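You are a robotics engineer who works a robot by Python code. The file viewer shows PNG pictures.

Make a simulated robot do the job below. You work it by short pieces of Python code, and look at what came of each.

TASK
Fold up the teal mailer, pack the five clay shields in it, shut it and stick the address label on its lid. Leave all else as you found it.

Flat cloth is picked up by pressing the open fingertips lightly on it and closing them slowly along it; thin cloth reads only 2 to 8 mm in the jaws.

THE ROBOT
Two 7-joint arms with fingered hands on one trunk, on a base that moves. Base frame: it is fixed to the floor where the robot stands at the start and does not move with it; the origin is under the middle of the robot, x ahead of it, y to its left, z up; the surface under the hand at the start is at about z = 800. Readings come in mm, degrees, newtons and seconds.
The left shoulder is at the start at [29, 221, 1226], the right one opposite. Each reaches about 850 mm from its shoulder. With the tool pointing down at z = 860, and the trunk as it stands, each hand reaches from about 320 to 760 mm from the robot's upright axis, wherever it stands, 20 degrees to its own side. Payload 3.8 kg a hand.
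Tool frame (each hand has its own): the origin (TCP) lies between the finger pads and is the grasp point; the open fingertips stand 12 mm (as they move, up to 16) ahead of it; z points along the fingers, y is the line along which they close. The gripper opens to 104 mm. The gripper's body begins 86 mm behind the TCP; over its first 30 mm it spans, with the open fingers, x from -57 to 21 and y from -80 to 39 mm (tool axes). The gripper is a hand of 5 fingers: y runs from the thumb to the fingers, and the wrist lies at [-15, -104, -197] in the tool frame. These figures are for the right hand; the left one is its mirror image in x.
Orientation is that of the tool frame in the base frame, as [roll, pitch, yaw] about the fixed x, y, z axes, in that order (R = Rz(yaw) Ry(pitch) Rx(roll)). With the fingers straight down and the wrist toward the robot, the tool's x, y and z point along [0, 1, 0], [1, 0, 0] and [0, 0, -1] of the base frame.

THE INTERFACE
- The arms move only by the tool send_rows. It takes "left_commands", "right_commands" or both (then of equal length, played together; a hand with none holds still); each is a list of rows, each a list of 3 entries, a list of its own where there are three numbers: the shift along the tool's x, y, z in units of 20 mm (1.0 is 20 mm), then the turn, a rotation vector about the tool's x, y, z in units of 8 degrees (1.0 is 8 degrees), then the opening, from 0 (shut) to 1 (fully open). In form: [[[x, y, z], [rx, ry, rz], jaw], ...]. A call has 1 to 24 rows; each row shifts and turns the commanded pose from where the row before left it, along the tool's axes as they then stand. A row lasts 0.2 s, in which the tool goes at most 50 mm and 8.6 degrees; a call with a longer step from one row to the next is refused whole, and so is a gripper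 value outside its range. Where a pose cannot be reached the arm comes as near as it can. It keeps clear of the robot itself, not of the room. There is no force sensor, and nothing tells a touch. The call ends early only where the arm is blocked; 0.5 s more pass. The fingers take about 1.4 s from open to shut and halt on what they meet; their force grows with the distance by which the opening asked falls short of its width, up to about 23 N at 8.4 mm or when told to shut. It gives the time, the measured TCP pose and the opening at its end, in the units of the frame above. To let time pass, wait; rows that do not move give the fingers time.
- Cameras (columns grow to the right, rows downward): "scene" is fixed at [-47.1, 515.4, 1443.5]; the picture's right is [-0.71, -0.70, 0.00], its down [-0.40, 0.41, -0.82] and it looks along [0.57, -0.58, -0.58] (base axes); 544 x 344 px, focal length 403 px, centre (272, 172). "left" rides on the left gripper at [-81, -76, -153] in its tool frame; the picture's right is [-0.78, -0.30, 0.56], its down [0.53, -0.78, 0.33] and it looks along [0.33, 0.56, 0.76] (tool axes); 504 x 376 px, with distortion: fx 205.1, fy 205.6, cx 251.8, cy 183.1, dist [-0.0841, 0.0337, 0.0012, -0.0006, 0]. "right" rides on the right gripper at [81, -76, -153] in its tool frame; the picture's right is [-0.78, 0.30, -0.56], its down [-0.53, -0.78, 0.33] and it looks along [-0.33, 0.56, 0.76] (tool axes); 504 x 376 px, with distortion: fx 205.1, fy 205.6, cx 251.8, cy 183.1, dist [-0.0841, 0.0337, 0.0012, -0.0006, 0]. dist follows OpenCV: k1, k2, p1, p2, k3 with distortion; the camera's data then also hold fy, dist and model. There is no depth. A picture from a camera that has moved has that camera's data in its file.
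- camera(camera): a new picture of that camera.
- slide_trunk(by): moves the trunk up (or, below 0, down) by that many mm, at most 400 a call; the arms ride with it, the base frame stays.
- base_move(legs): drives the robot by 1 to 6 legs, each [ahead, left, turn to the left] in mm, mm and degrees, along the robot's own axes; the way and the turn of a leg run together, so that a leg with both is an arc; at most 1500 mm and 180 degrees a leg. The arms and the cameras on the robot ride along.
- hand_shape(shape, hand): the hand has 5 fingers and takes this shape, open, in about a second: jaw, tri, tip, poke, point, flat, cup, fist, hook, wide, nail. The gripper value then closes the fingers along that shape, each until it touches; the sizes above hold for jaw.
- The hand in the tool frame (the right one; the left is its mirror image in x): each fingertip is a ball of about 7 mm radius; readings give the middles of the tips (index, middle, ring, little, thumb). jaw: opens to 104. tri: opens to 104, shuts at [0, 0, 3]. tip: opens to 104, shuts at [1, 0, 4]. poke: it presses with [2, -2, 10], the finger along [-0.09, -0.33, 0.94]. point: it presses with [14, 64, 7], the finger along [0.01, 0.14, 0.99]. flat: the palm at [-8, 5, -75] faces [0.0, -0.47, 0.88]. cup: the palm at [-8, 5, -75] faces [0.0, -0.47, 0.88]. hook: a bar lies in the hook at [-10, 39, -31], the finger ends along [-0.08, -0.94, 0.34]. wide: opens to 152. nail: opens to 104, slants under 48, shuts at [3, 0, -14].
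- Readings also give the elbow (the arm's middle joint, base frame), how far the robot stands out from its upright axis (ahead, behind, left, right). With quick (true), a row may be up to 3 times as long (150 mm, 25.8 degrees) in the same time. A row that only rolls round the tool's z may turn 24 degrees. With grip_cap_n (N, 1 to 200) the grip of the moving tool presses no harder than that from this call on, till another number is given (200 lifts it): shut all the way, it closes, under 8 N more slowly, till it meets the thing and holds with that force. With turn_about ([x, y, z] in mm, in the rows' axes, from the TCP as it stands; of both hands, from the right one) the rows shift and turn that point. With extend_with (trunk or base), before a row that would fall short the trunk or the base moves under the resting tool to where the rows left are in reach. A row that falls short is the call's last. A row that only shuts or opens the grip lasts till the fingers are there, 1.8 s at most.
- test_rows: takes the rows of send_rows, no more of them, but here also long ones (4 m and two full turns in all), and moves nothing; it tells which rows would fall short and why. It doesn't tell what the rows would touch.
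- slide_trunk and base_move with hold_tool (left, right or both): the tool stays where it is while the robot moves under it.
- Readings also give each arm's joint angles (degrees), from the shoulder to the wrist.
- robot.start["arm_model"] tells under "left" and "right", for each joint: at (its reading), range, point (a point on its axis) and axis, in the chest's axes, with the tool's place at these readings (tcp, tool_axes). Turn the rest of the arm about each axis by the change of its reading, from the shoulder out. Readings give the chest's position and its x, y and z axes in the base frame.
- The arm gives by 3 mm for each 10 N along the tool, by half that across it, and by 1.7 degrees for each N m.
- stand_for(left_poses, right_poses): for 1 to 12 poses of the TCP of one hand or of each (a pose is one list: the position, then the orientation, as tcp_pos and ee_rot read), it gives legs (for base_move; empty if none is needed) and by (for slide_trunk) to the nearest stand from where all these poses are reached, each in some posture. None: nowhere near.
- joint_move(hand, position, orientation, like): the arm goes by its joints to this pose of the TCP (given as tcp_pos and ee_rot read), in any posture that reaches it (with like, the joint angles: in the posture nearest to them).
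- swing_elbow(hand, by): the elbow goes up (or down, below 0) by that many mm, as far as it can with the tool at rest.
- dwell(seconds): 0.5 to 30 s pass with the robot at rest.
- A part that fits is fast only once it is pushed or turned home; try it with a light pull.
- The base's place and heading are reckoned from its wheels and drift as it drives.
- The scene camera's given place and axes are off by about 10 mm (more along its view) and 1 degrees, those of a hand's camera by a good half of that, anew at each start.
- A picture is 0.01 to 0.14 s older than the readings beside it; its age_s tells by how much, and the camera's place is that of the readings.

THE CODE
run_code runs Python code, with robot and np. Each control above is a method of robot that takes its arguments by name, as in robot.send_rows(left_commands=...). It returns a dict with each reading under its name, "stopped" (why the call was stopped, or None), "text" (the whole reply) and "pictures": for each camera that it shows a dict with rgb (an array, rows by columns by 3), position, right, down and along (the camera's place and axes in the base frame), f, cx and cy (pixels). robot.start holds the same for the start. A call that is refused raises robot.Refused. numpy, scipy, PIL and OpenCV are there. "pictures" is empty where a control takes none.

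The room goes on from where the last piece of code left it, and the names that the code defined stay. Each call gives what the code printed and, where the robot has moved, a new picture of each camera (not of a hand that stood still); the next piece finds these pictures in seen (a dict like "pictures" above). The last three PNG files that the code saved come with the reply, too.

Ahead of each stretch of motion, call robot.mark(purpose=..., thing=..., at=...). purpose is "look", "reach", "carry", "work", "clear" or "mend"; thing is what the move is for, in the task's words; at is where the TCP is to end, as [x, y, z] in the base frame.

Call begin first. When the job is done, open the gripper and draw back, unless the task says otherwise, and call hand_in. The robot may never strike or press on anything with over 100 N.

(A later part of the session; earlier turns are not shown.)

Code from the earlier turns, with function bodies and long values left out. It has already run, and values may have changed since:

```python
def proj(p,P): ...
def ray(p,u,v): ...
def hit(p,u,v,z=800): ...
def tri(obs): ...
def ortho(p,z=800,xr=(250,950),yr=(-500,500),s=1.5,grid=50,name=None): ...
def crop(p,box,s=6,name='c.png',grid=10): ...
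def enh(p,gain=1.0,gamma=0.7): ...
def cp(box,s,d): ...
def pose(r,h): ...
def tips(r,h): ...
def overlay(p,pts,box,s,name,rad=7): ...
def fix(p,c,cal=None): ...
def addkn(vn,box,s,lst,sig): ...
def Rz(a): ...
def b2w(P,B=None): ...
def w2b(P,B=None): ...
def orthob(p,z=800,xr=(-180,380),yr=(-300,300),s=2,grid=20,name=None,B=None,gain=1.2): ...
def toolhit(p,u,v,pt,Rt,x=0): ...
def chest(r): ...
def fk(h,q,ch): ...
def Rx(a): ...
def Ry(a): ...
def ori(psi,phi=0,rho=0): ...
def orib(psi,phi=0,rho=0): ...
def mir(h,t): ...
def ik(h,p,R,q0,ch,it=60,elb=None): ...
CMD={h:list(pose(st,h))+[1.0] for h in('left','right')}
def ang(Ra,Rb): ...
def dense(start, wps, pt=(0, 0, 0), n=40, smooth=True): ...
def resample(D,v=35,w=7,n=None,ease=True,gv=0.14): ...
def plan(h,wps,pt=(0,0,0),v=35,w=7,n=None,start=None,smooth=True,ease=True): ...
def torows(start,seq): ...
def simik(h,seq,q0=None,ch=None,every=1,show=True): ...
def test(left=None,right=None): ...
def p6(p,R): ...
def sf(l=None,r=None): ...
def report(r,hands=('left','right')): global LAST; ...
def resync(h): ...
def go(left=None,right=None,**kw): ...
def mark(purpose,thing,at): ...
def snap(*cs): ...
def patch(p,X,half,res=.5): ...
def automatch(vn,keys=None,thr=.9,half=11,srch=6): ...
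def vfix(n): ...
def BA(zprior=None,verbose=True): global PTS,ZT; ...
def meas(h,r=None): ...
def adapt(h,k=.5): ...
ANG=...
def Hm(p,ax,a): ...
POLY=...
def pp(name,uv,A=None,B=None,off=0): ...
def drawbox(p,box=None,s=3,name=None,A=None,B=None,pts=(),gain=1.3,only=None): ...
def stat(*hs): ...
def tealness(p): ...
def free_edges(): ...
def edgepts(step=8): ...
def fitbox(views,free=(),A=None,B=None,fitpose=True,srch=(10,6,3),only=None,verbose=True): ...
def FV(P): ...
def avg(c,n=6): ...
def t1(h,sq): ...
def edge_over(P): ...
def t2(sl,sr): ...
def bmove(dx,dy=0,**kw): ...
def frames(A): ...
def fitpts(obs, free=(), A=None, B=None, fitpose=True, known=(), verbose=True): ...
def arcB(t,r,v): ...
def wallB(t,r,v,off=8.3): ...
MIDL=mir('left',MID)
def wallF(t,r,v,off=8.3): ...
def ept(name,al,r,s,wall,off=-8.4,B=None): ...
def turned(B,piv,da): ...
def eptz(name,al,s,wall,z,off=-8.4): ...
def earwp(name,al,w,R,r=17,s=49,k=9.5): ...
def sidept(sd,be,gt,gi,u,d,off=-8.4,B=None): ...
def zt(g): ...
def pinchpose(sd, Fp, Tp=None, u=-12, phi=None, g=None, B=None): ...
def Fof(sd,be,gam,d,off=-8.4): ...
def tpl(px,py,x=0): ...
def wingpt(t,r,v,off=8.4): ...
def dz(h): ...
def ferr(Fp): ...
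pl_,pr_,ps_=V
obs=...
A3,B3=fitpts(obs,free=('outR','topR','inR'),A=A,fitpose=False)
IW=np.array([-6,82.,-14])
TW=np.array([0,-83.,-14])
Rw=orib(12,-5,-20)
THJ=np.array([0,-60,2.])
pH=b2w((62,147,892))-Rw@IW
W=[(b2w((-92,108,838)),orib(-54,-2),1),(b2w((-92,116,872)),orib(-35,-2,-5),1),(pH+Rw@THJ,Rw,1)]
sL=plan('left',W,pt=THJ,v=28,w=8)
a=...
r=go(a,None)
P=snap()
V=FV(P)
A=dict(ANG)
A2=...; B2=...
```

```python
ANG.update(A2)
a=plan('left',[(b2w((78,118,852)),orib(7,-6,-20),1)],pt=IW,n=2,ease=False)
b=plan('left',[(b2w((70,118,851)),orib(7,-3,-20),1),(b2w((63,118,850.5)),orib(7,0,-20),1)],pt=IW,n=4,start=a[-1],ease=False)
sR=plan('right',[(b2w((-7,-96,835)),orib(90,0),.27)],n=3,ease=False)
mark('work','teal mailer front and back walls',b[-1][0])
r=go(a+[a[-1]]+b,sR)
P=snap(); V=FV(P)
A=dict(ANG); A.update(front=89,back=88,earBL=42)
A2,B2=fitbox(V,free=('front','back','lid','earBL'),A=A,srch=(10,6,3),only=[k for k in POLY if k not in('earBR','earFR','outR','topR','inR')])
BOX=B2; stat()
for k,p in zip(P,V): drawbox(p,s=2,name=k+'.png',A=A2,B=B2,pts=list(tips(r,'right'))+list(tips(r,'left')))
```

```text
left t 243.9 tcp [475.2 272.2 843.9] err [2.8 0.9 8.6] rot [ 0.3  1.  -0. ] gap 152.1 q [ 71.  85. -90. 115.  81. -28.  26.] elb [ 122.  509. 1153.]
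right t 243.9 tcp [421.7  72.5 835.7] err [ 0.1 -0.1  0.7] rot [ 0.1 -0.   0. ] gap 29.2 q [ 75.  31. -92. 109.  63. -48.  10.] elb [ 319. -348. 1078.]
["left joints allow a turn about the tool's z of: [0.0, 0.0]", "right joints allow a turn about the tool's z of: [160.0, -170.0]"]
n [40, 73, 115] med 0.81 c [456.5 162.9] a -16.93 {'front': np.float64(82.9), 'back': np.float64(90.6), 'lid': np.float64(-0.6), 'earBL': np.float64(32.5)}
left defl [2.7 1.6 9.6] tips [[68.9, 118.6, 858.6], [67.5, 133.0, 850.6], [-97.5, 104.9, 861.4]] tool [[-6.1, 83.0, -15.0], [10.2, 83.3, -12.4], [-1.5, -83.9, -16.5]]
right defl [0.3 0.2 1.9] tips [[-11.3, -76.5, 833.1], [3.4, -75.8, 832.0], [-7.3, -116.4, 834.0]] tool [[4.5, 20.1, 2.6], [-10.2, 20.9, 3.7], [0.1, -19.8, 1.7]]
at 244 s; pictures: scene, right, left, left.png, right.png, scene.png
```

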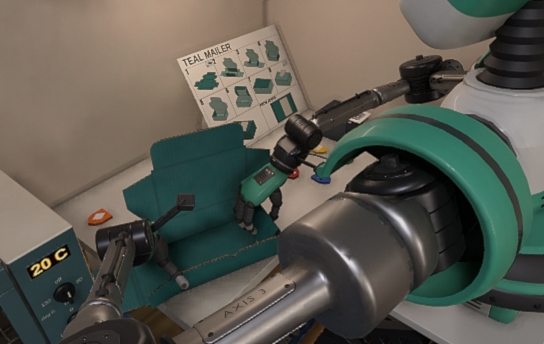

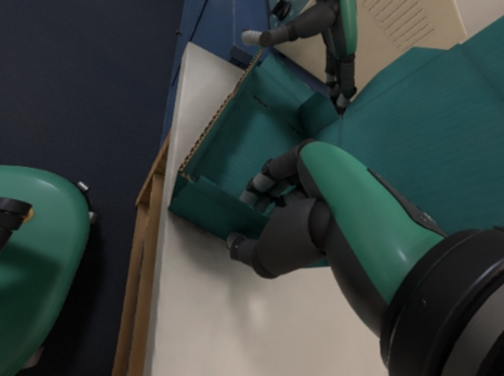

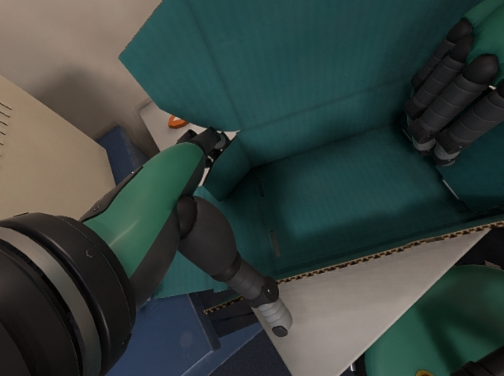

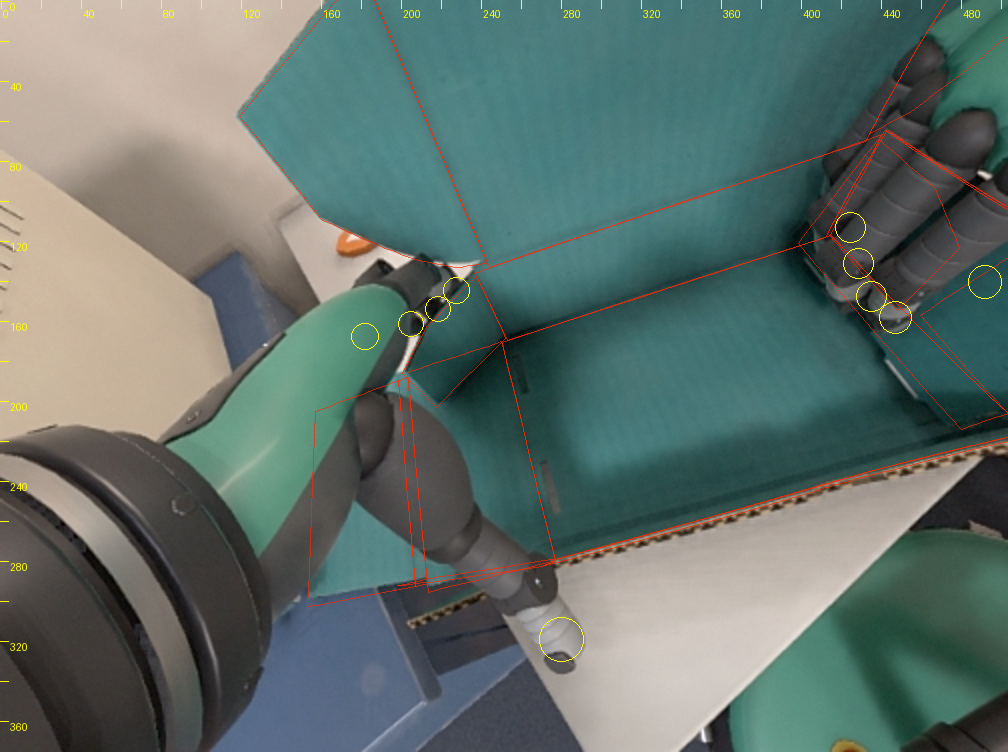

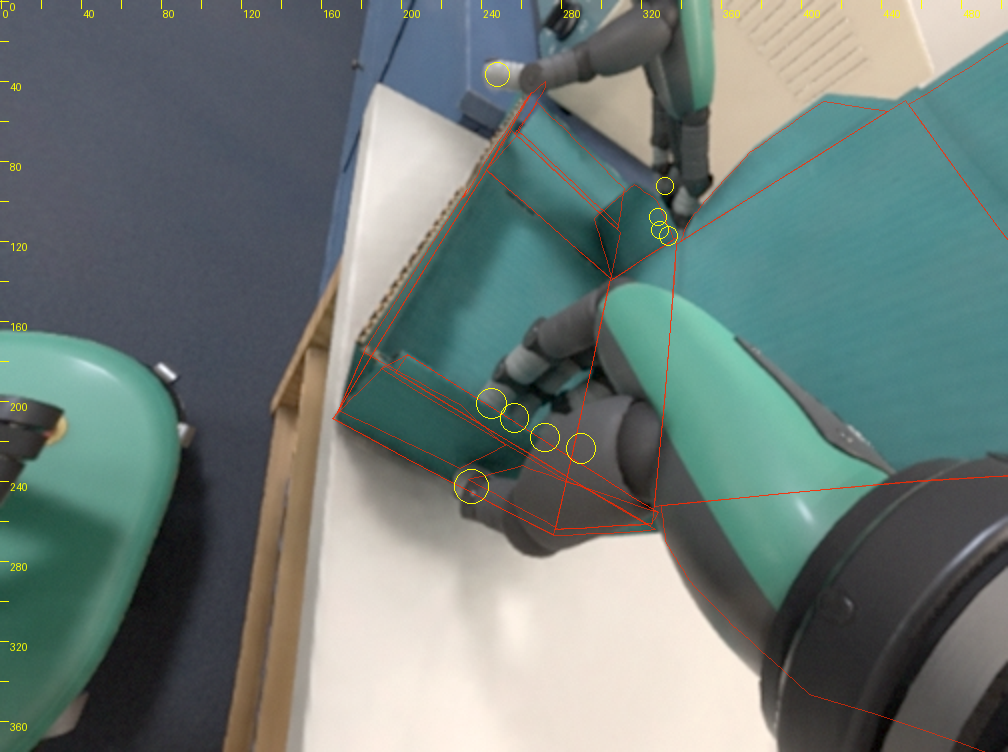

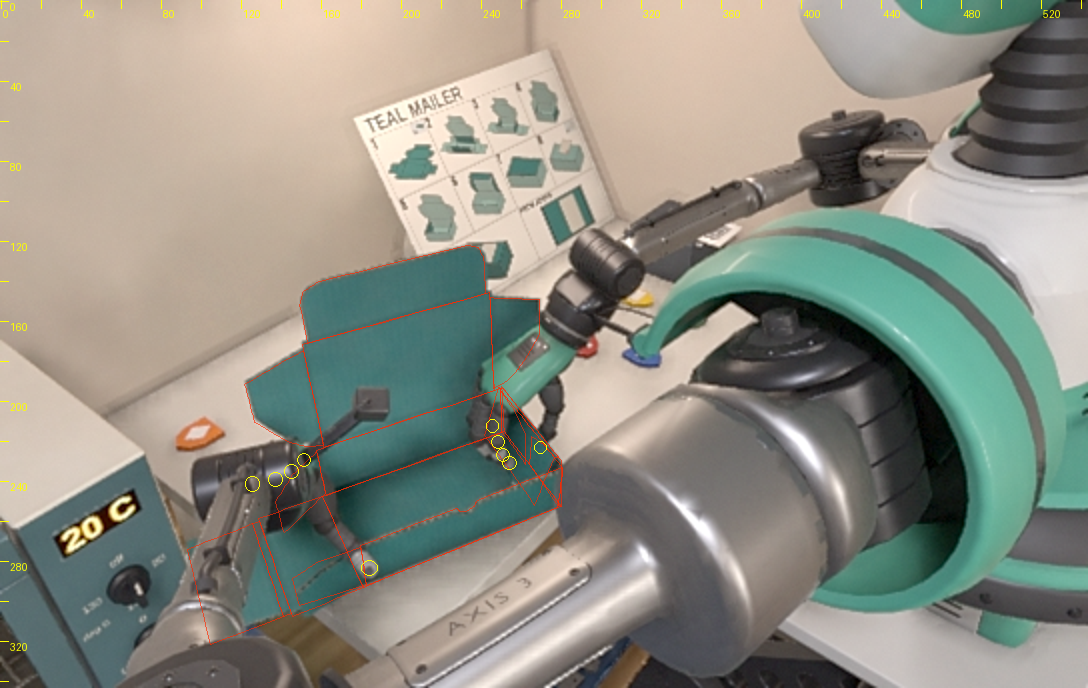

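```python
ANG.update(A2)
c=CMD['left']; du=b2w((1,0,0))-b2w((0,0,0))
sL=plan('left',[(c[0]+du*7+[0,0,7],c[1],.72)],n=4,ease=False)
r=go(sL,None); print(r['left_fingertips'])
P=snap(); V=FV(P)
A=dict(ANG); A.update(front=88,back=90,earBL=38)
A2,B2=fitbox(V,free=('front','back','lid','earBL','earFL'),A=A,srch=(10,6,3),only=[k for k in POLY if k not in('earBR','earFR','outR','topR','inR')])
BOX=B2; stat()
for k,p in zip(P,V): drawbox(p,s=2,name=k+'.png',A=A2,B=B2,pts=list(tips(r,'right'))+list(tips(r,'left')))
```

```text
left t 245.2 tcp [480.5 269.7 842.3] err [1.4 0.4 0. ] rot [-0.2 -0.1  0.1] gap 144.4 q [ 70.  85. -90. 115.  80. -27.  27.] elb [ 124.  509. 1152.]
right t 245.2 tcp [423.1  73.7 835.2] err [1.5 1.1 0.2] rot [ 0.1 -0.  -0.1] gap 28.2 q [ 75.  31. -92. 109.  62. -47.  10.] elb [ 322. -346. 1078.]
["left joints allow a turn about the tool's z of: [0.0, -150.0]"]
[[-5.1, 79.4, -11.3], [11.2, 74.1, -6.4], [27.8, 73.1, -7.4], [43.0, 67.6, -25.6], [-0.7, -78.0, -10.8]]
n [48, 73, 110] med 0.37 c [459.4 163. ] a -18.16 {'front': np.float64(90.3), 'back': np.float64(92.2), 'lid': np.float64(-0.4), 'earBL': np.float64(37.8), 'earFL': np.float64(6.6)}
left defl [1.  1.1 0.5] tips [[65.5, 117.7, 854.9], [58.5, 130.5, 844.7], [-91.0, 100.5, 852.4]] tool [[-5.1, 79.4, -11.3], [11.2, 74.1, -6.4], [-0.7, -78.0, -10.8]]
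right defl [1.2 1.5 1. ] tips [[-12.9, -73.2, 831.8], [4.8, -75.3, 829.8], [-6.8, -117.4, 831.9]] tool [[6.0, 23.1, 3.4], [-11.7, 20.8, 5.4], [0.3, -21.2, 3.3]]
at 245 s; pictures: scene, left, left.png, right.png, scene.png
```

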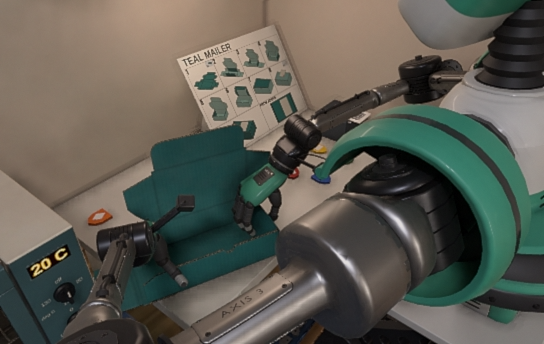

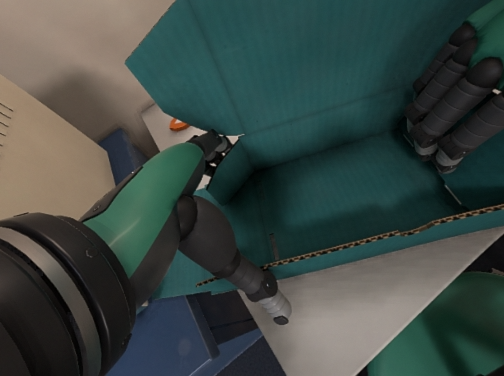

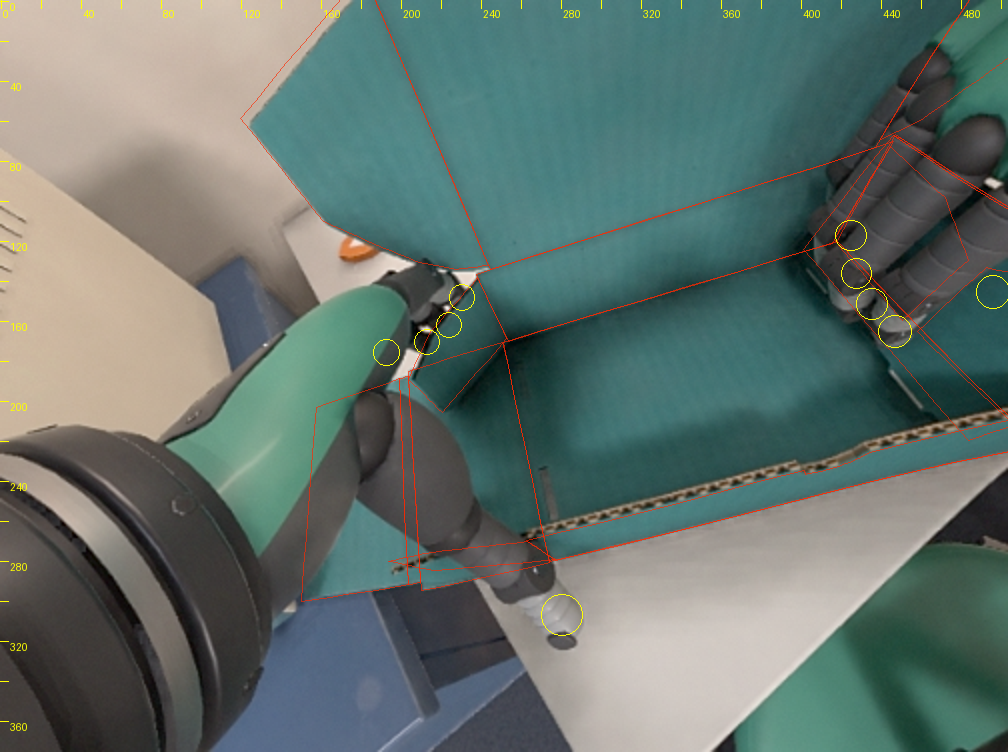

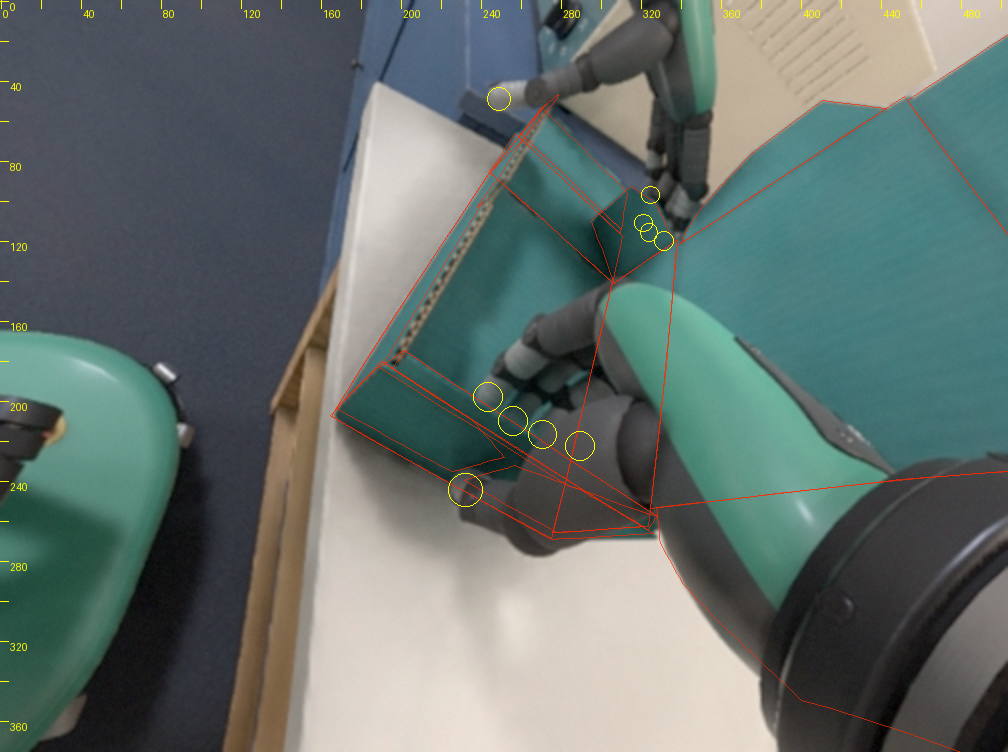

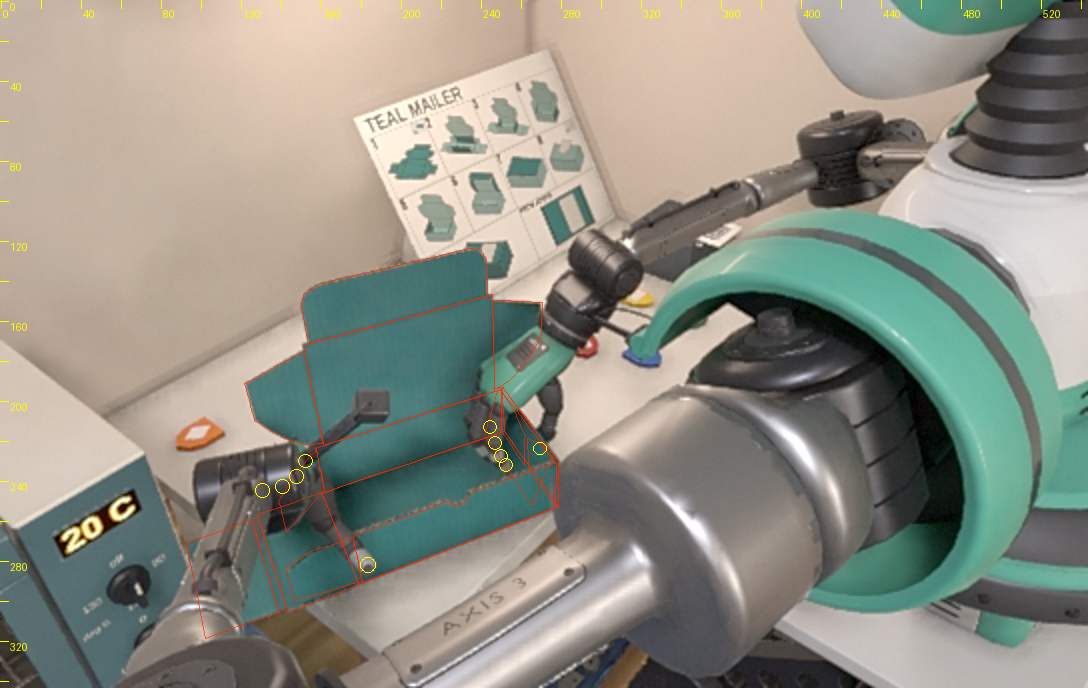

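```python
ANG.update(A2)
R90=orib(90,0)
s=plan('right',[(b2w((-7,-101,832)),R90,.12),(b2w((-7,-104,829)),R90,0.)],n=4,ease=False); s+=[s[-1]]*2
mark('work','teal mailer right side wall',s[-1][0])
r=go(None,s); print(r['right_fingertips']); print(r['text'][-400:])
P=snap(); V=FV(P)
A=dict(ANG); A.update(topR=88,inR=90,outR=90)
A2,B2=fitbox(V,free=('front','back','lid','earBL','earFL'),A=A,srch=(10,6,3),only=[k for k in POLY if k not in('earBR','earFR','outR','topR','inR')])
BOX=B2; stat()
for k,p in zip(P,V):
    if k=='left': drawbox(p,box=(370,60,504,230),s=6,name=k+'.png',A=A2,gain=2.2)
    if k=='right': drawbox(p,box=(150,140,340,290),s=5,name=k+'.png',A=A2,gain=2.2)
    if k=='scene': drawbox(p,box=(205,170,305,270),s=9,name=k+'.png',A=A2,gain=2.2)
```

```text
left t 247.0 tcp [480.1 272.1 843.9] err [1.  2.8 1.6] rot [-0.1 -0.2  0.3] gap 121.8 q [ 70.  85. -89. 115.  80. -26.  27.] elb [ 119.  510. 1154.]
right t 247.0 tcp [421.9  67.2 830.9] err [1.6 0.8 1.9] rot [ 0.2 -0.2  0.2] gap 17.2 q [ 74.  32. -92. 110.  62. -47.  10.] elb [ 317. -349. 1076.]
["right joints allow a turn about the tool's z of: [160.0, -170.0]"]
[[5.3, 14.1, 3.0], [-11.0, 14.4, 2.4], [-26.9, 15.7, -1.1], [-42.1, 14.3, -12.4], [0.7, -8.8, 0.9]]
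s: [74.2, 31.9, -92.0, 109.5, 61.6, -46.9, 9.8]
right_elbow: [317.0, -348.9, 1076.1]
right joints allow a turn about the tool's z of: [160.0, -170.0]
trunk travel left (down, up): [-249.0, 207.0]
robot x, y, heading: [30.4, -1.6, -0.1]
stands out: [533.0, 347.0, 574.0, 408.0]
chest position: [31.3, -0.7, 1181.7]
chest axes: [[0.994, -0.001, -0.1098], [0.001, 1.0, -0.0003], [0.1098, 0.0001, 0.994]]
n [14, 30, 122] med 0.36 c [468.4 161.5] a -23.80 {'front': np.float64(82.2), 'back': np.float64(93.0), 'lid': np.float64(-2.0), 'earBL': np.float64(37.8), 'earFL': np.float64(-1.9)}
left defl [0.1 2.8 2.9] tips [[30.5, 118.8, 848.5], [22.8, 130.0, 839.0], [-90.4, 93.1, 842.7]] tool [[-4.0, 65.7, -3.2], [11.2, 60.8, 1.3], [1.0, -57.9, 0.7]]
right defl [0.7 0.8 2.9] tips [[-11.2, -91.5, 827.9], [5.0, -89.6, 828.6], [-4.3, -113.8, 830.0]] tool [[5.3, 14.1, 3.0], [-11.0, 14.4, 2.4], [0.7, -8.8, 0.9]]
at 248 s; pictures: scene, right, left, left.png, right.png, scene.png
```

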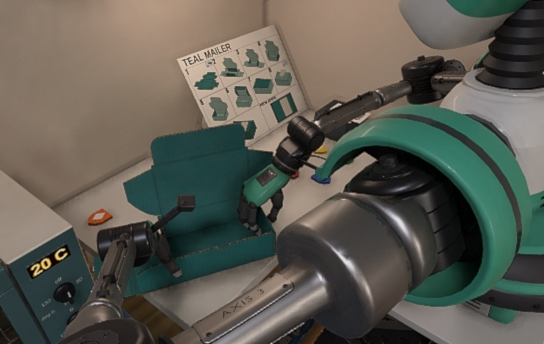

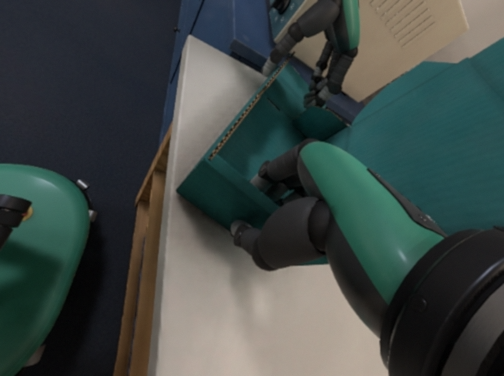

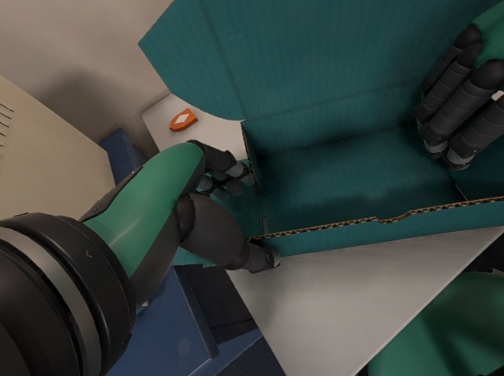

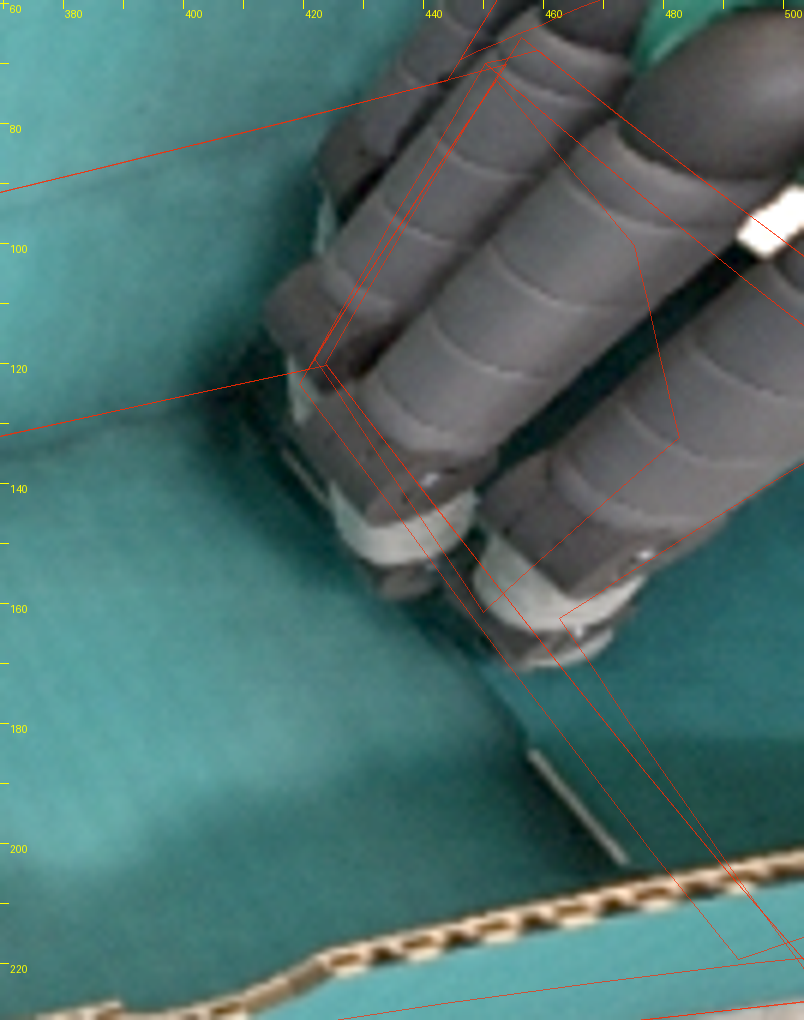

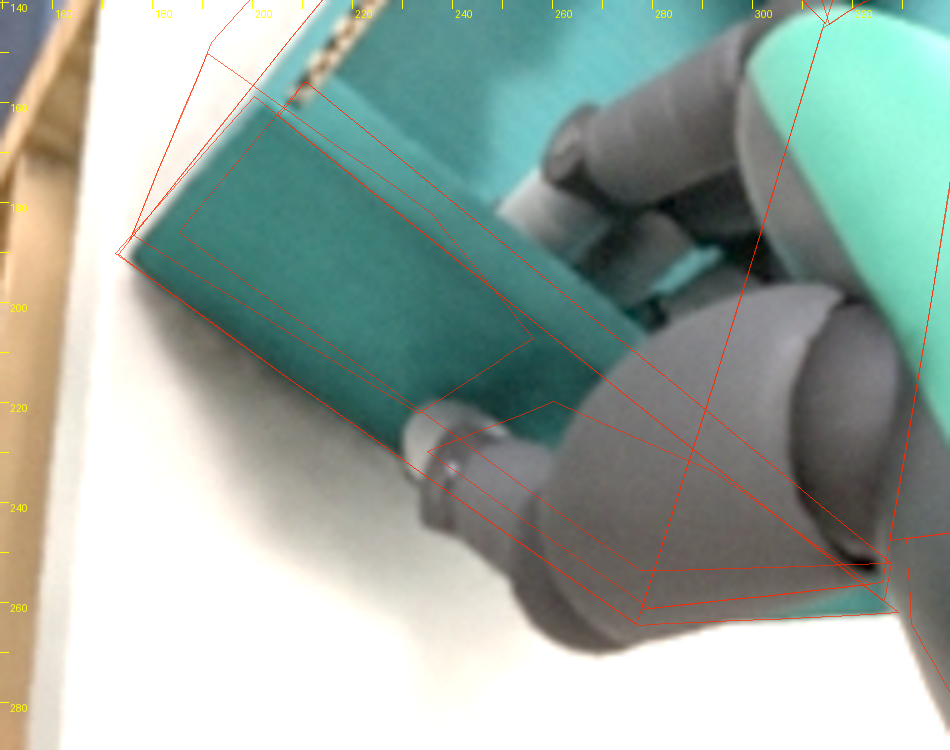

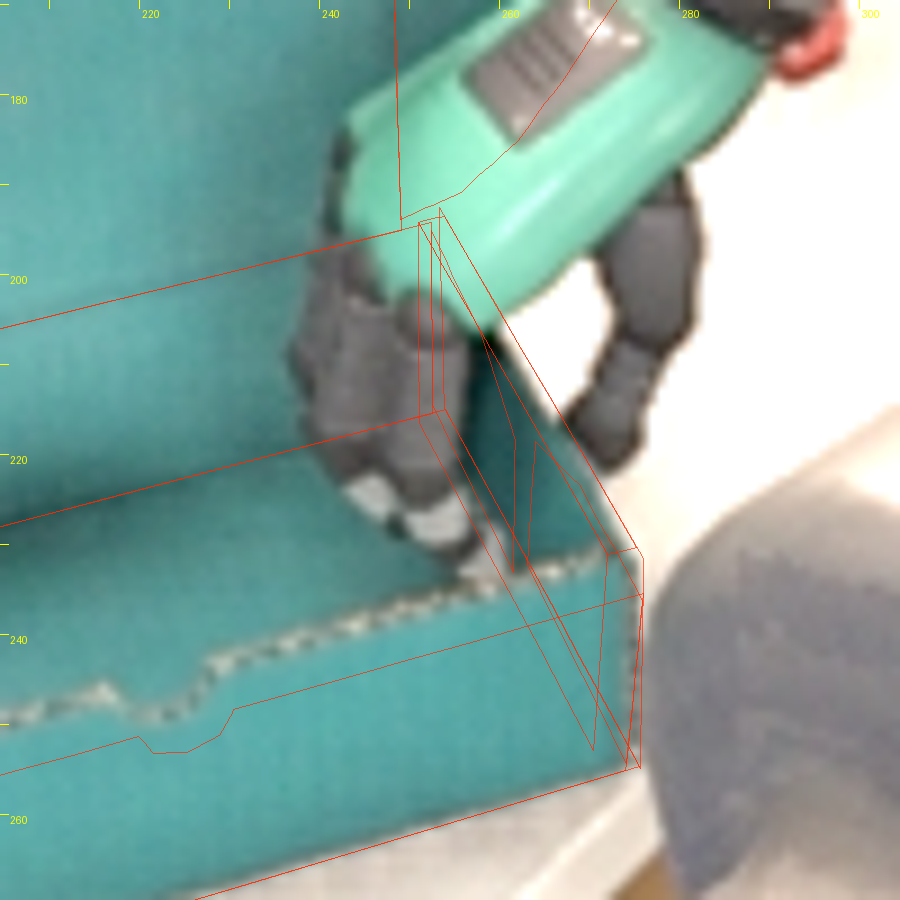

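```python
A=dict(ANG); A.update(topR=85,inR=88,outR=91,front=95,back=93,earBL=80,earFL=8,lid=-1)
A2,B2=fitbox(V,free=('front','back','lid','earFL','pit','rol'),A=A,srch=(8,6,3),only=[k for k in POLY if k not in('earBR','earFR','topR','inR','earBL')])
pl_,pr_,ps_=V
obs=[(pl_,'inR',(-21,-251),(457.5,184.5)),(pl_,'inR',(-49,-251),(474,203.5)),(pl_,'inR',(49,-251),(417,134.5)),(pr_,'inR',(-63.5,-183),(211,155.5)),(pr_,'outR',(-67.5,-176),(200.5,159))]
A3,B3=fitpts(obs,free=('outR','topR','inR'),A=A2,B=B2,fitpose=False)
print(w2b(pp('inR',(0,-251),A3,B2),B2),w2b(pp('inR',(0,-183),A3,B2),B2))
for k,p in zip(P,V): drawbox(p,s=2,name=k+'.png',A=A3,B=B2,gain=1.8,pts=list(tips(r,'left')))
```

```text
n [5, 83, 146] med 0.34 c [468.9 160.8] a -23.52 {'front': np.float64(93.1), 'back': np.float64(92.7), 'lid': np.float64(-1.7), 'earFL': np.float64(-3.0), 'pit': np.float64(-0.3), 'rol': np.float64(-0.0)}
res [2.8 4.7 3.  1.2 1.4] c [468.9 160.8] a -23.52 {'outR': 91.4, 'topR': 94.8, 'inR': 80.3}
[  0.00549556 -95.68310895 800.84312246] [ -0.31688465 -99.95882939 868.70779874]
at 248 s; pictures: left.png, right.png, scene.png
```

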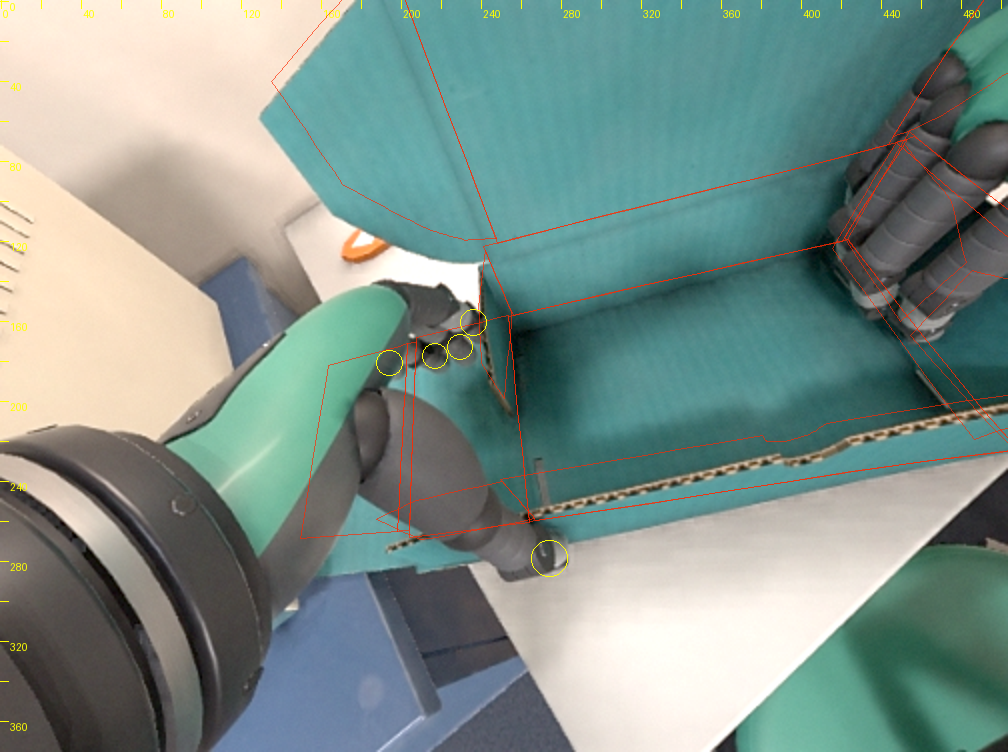

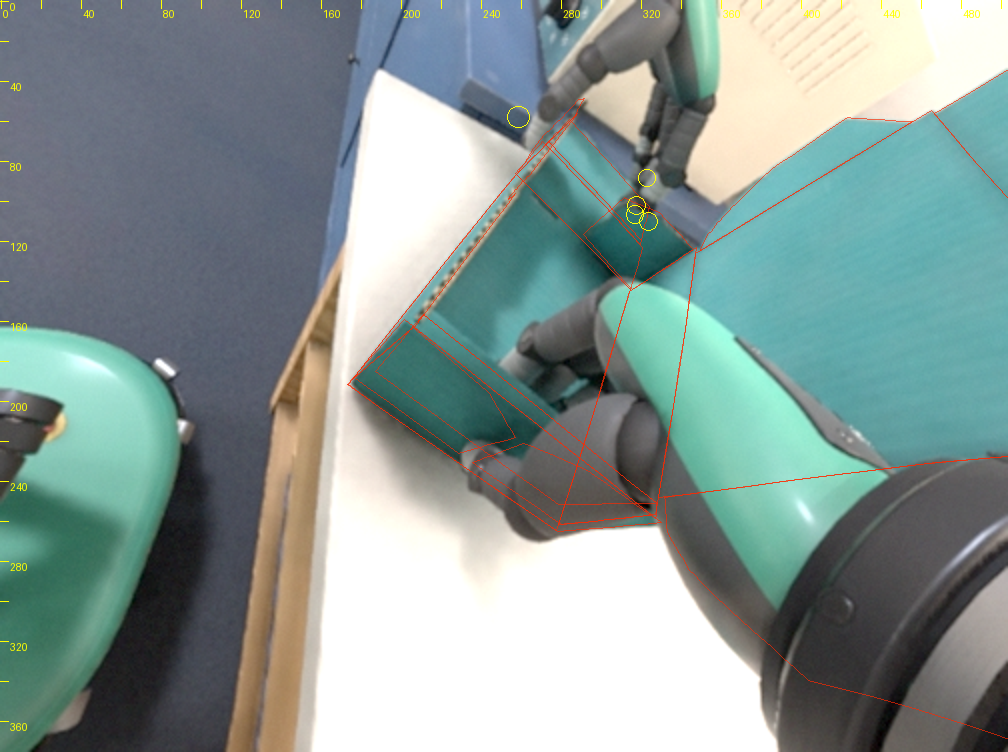

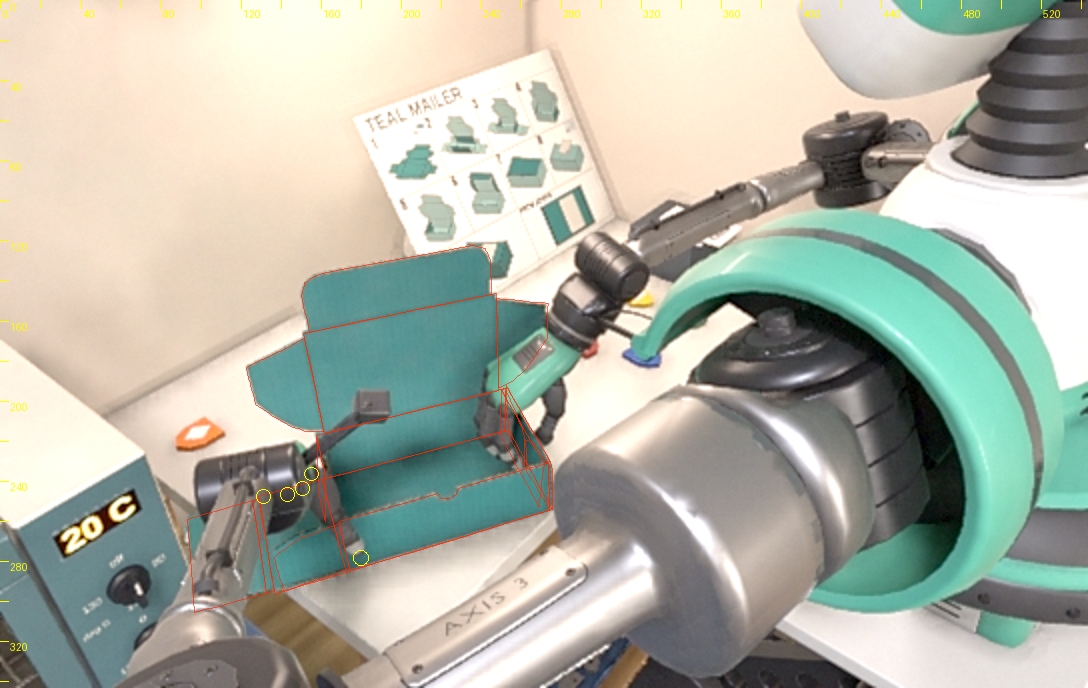

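```python
r=robot.camera(camera='scene'); print(r['text'][:900])
def still():
    for i in range(4):
        t0=robot.camera(camera='scene')['t']; P=snap(); r=robot.camera(camera='scene')
        if abs(r['t']-t0)<.05: break
    return P,r
P,r=still(); V=FV(P); report(r)
A2,B2=fitbox(V,free=('front','back','lid','earFL'),A=A2,B=B2,srch=(10,6,3),only=[k for k in POLY if k not in('earBR','earFR','topR','inR','earBL')])
BOX=B2; A2.update(topR=90,inR=90,outR=90); stat()
for k,p in zip(P,V): drawbox(p,s=2,name=k+'.png',A=A2,B=B2,gain=1.8,pts=list(tips(r,'left')))
```

```text
taken
Traceback (most recent call last):
  File "code102", line 7, in <module>
    P,r=still(); V=FV(P); report(r)
        ~~~~~^^
  File "code102", line 4, in still
    t0=robot.camera(camera='scene')['t']; P=snap(); r=robot.camera(camera='scene')
       ~~~~~~~~~~~~~~~~~~~~~~~~~~~~^^^^^
KeyError: 't'
at 248 s; pictures: none, as the robot has not moved
```

```python
P=snap(); V=FV(P)
A2,B2=fitbox(V,free=('front','back','lid','earFL'),A=A2,B=B2,srch=(10,6,3),only=[k for k in POLY if k not in('earBR','earFR','topR','inR','earBL')])
BOX=B2; A2.update(topR=90,inR=90,outR=90)
for k,p in zip(P,V): drawbox(p,s=2,name=k+'.png',A=A2,B=B2,gain=1.8)
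```

```text
n [55, 77, 146] med 0.55 c [469.4 160.9] a -23.92 {'front': np.float64(92.5), 'back': np.float64(95.4), 'lid': np.float64(-6.3), 'earFL': np.float64(-3.5)}
at 248 s; pictures: left.png, right.png, scene.png
```

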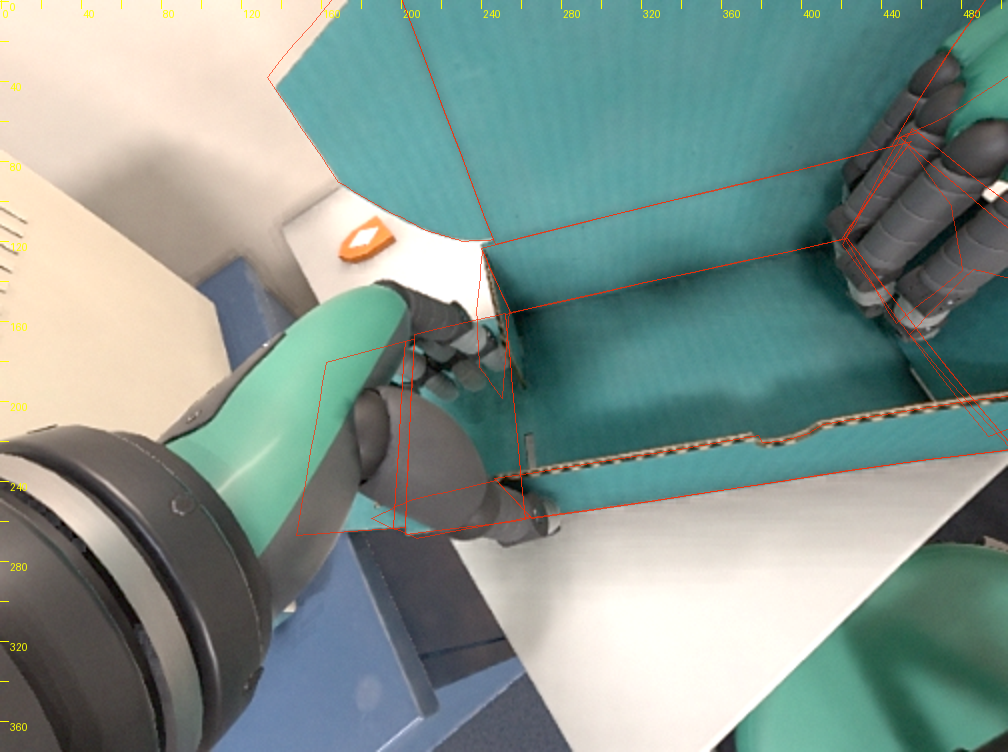

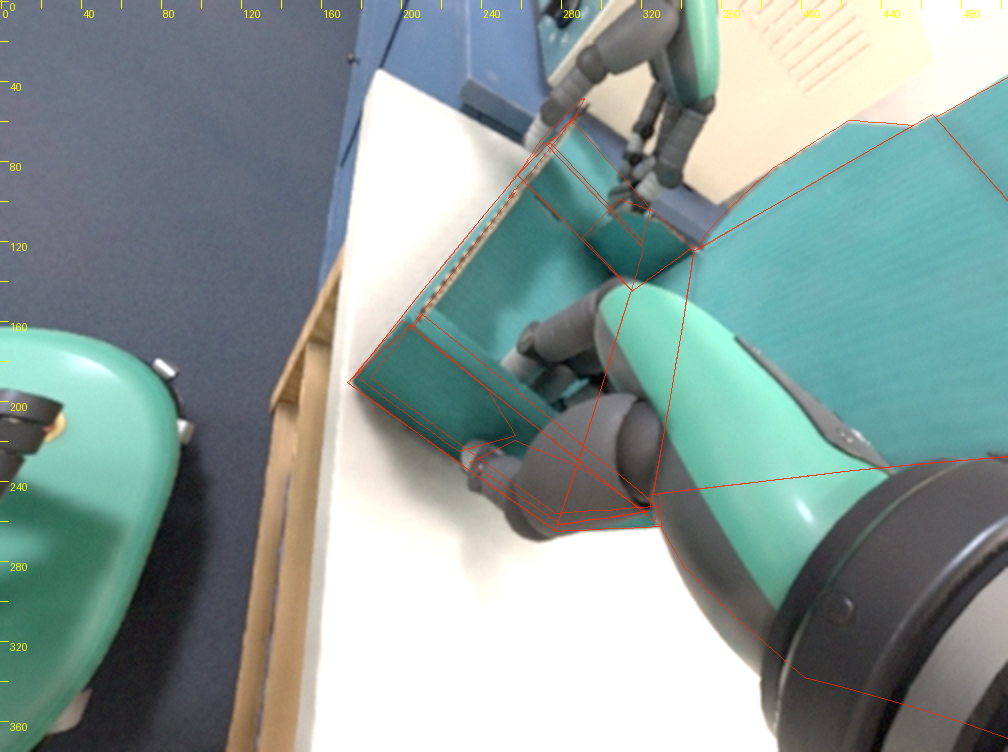

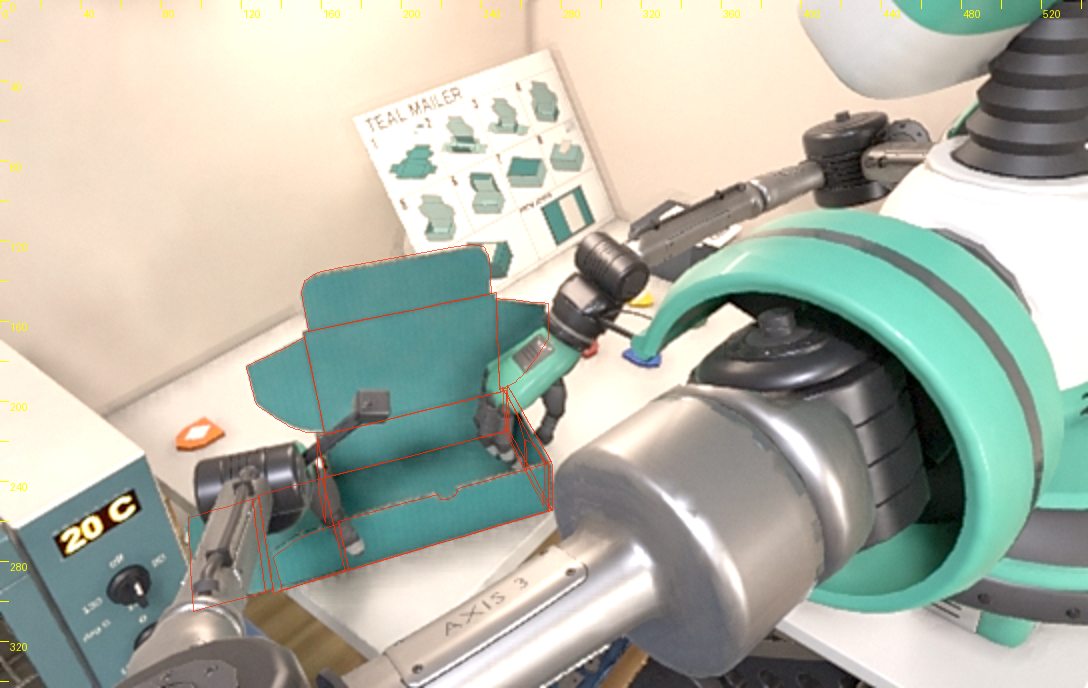

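```python
ANG.update(A2); ANG.update(earFR=90,earBR=90)
c=CMD['left']; print(w2b(c[0]), w2b(c[0]+c[1]@[-6,58,2]))
I88=np.array([-6,73,-8.]); Rl=orib(12,0,-16)
a=plan('left',[(b2w((31,108,848)),orib(14,0,-20),.86),(b2w((31,90,848)),orib(13,0,-18),.86),(b2w((35,73,848)),Rl,.86)],pt=I88,v=10); a+=[a[-1]]
t2(a,None)
mark('work','teal mailer left back ear',a[-1][0])
r=go(a,None); print(r['left_fingertips'])
P=snap(); V=FV(P)
A=dict(ANG); A.update(front=90,back=90,earBL=140,lid=0)
A2,B2=fitbox(V,free=('front','back','lid','earFL'),A=A,srch=(10,6,3),only=[k for k in POLY if k not in('earBR','earFR','topR','inR','earBL')])
BOX=B2; stat()
for k,p in zip(P,V): drawbox(p,s=2,name=k+'.png',A=A2,B=B2,gain=1.8,pts=list(tips(r,'left')))
```

```text
[-35.12308491 103.05495164 842.29218245] [ 22.7655655  110.32642437 842.46491807]
7 ['every row is in reach']
left t 249.9 tcp [460.  232.1 839. ] err [-0.3  0.1  0.3] rot [ 0.1 -0.2 -0. ] gap 132.1 q [ 69.  83. -89. 123.  59. -31.  45.] elb [ 127.  507. 1147.]
right t 249.9 tcp [422.   67.1 830.7] err [1.7 0.7 1.7] rot [ 0.  -0.2 -0. ] gap 16.1 q [ 74.  32. -92. 110.  61. -47.  10.] elb [ 317. -349. 1076.]
["left joints allow a turn about the tool's z of: [0.0, -140.0]"]
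[[-6.6, 72.3, -6.1], [11.3, 71.9, -3.9], [27.8, 72.6, -8.4], [42.8, 68.7, -28.3], [-0.9, -72.5, -6.3]]
n [63, 50, 168] med 0.42 c [473.7 160.3] a -26.37 {'front': np.float64(90.1), 'back': np.float64(93.1), 'lid': np.float64(-2.7), 'earFL': np.float64(-11.8)}
left defl [-0.2 -0.3  1.5] tips [[27.0, 71.7, 846.9], [22.5, 87.7, 839.9], [-114.6, 41.0, 845.1]] tool [[-6.6, 72.3, -6.1], [11.3, 71.9, -3.9], [-0.9, -72.5, -6.3]]
right defl [1.2 1.  2.8] tips [[-12.1, -93.2, 827.7], [4.6, -92.0, 827.2], [-6.0, -114.9, 829.8]] tool [[5.3, 14.1, 3.0], [-11.4, 13.0, 3.6], [2.3, -8.2, 0.9]]
at 250 s; pictures: scene, left, left.png, right.png, scene.png
```

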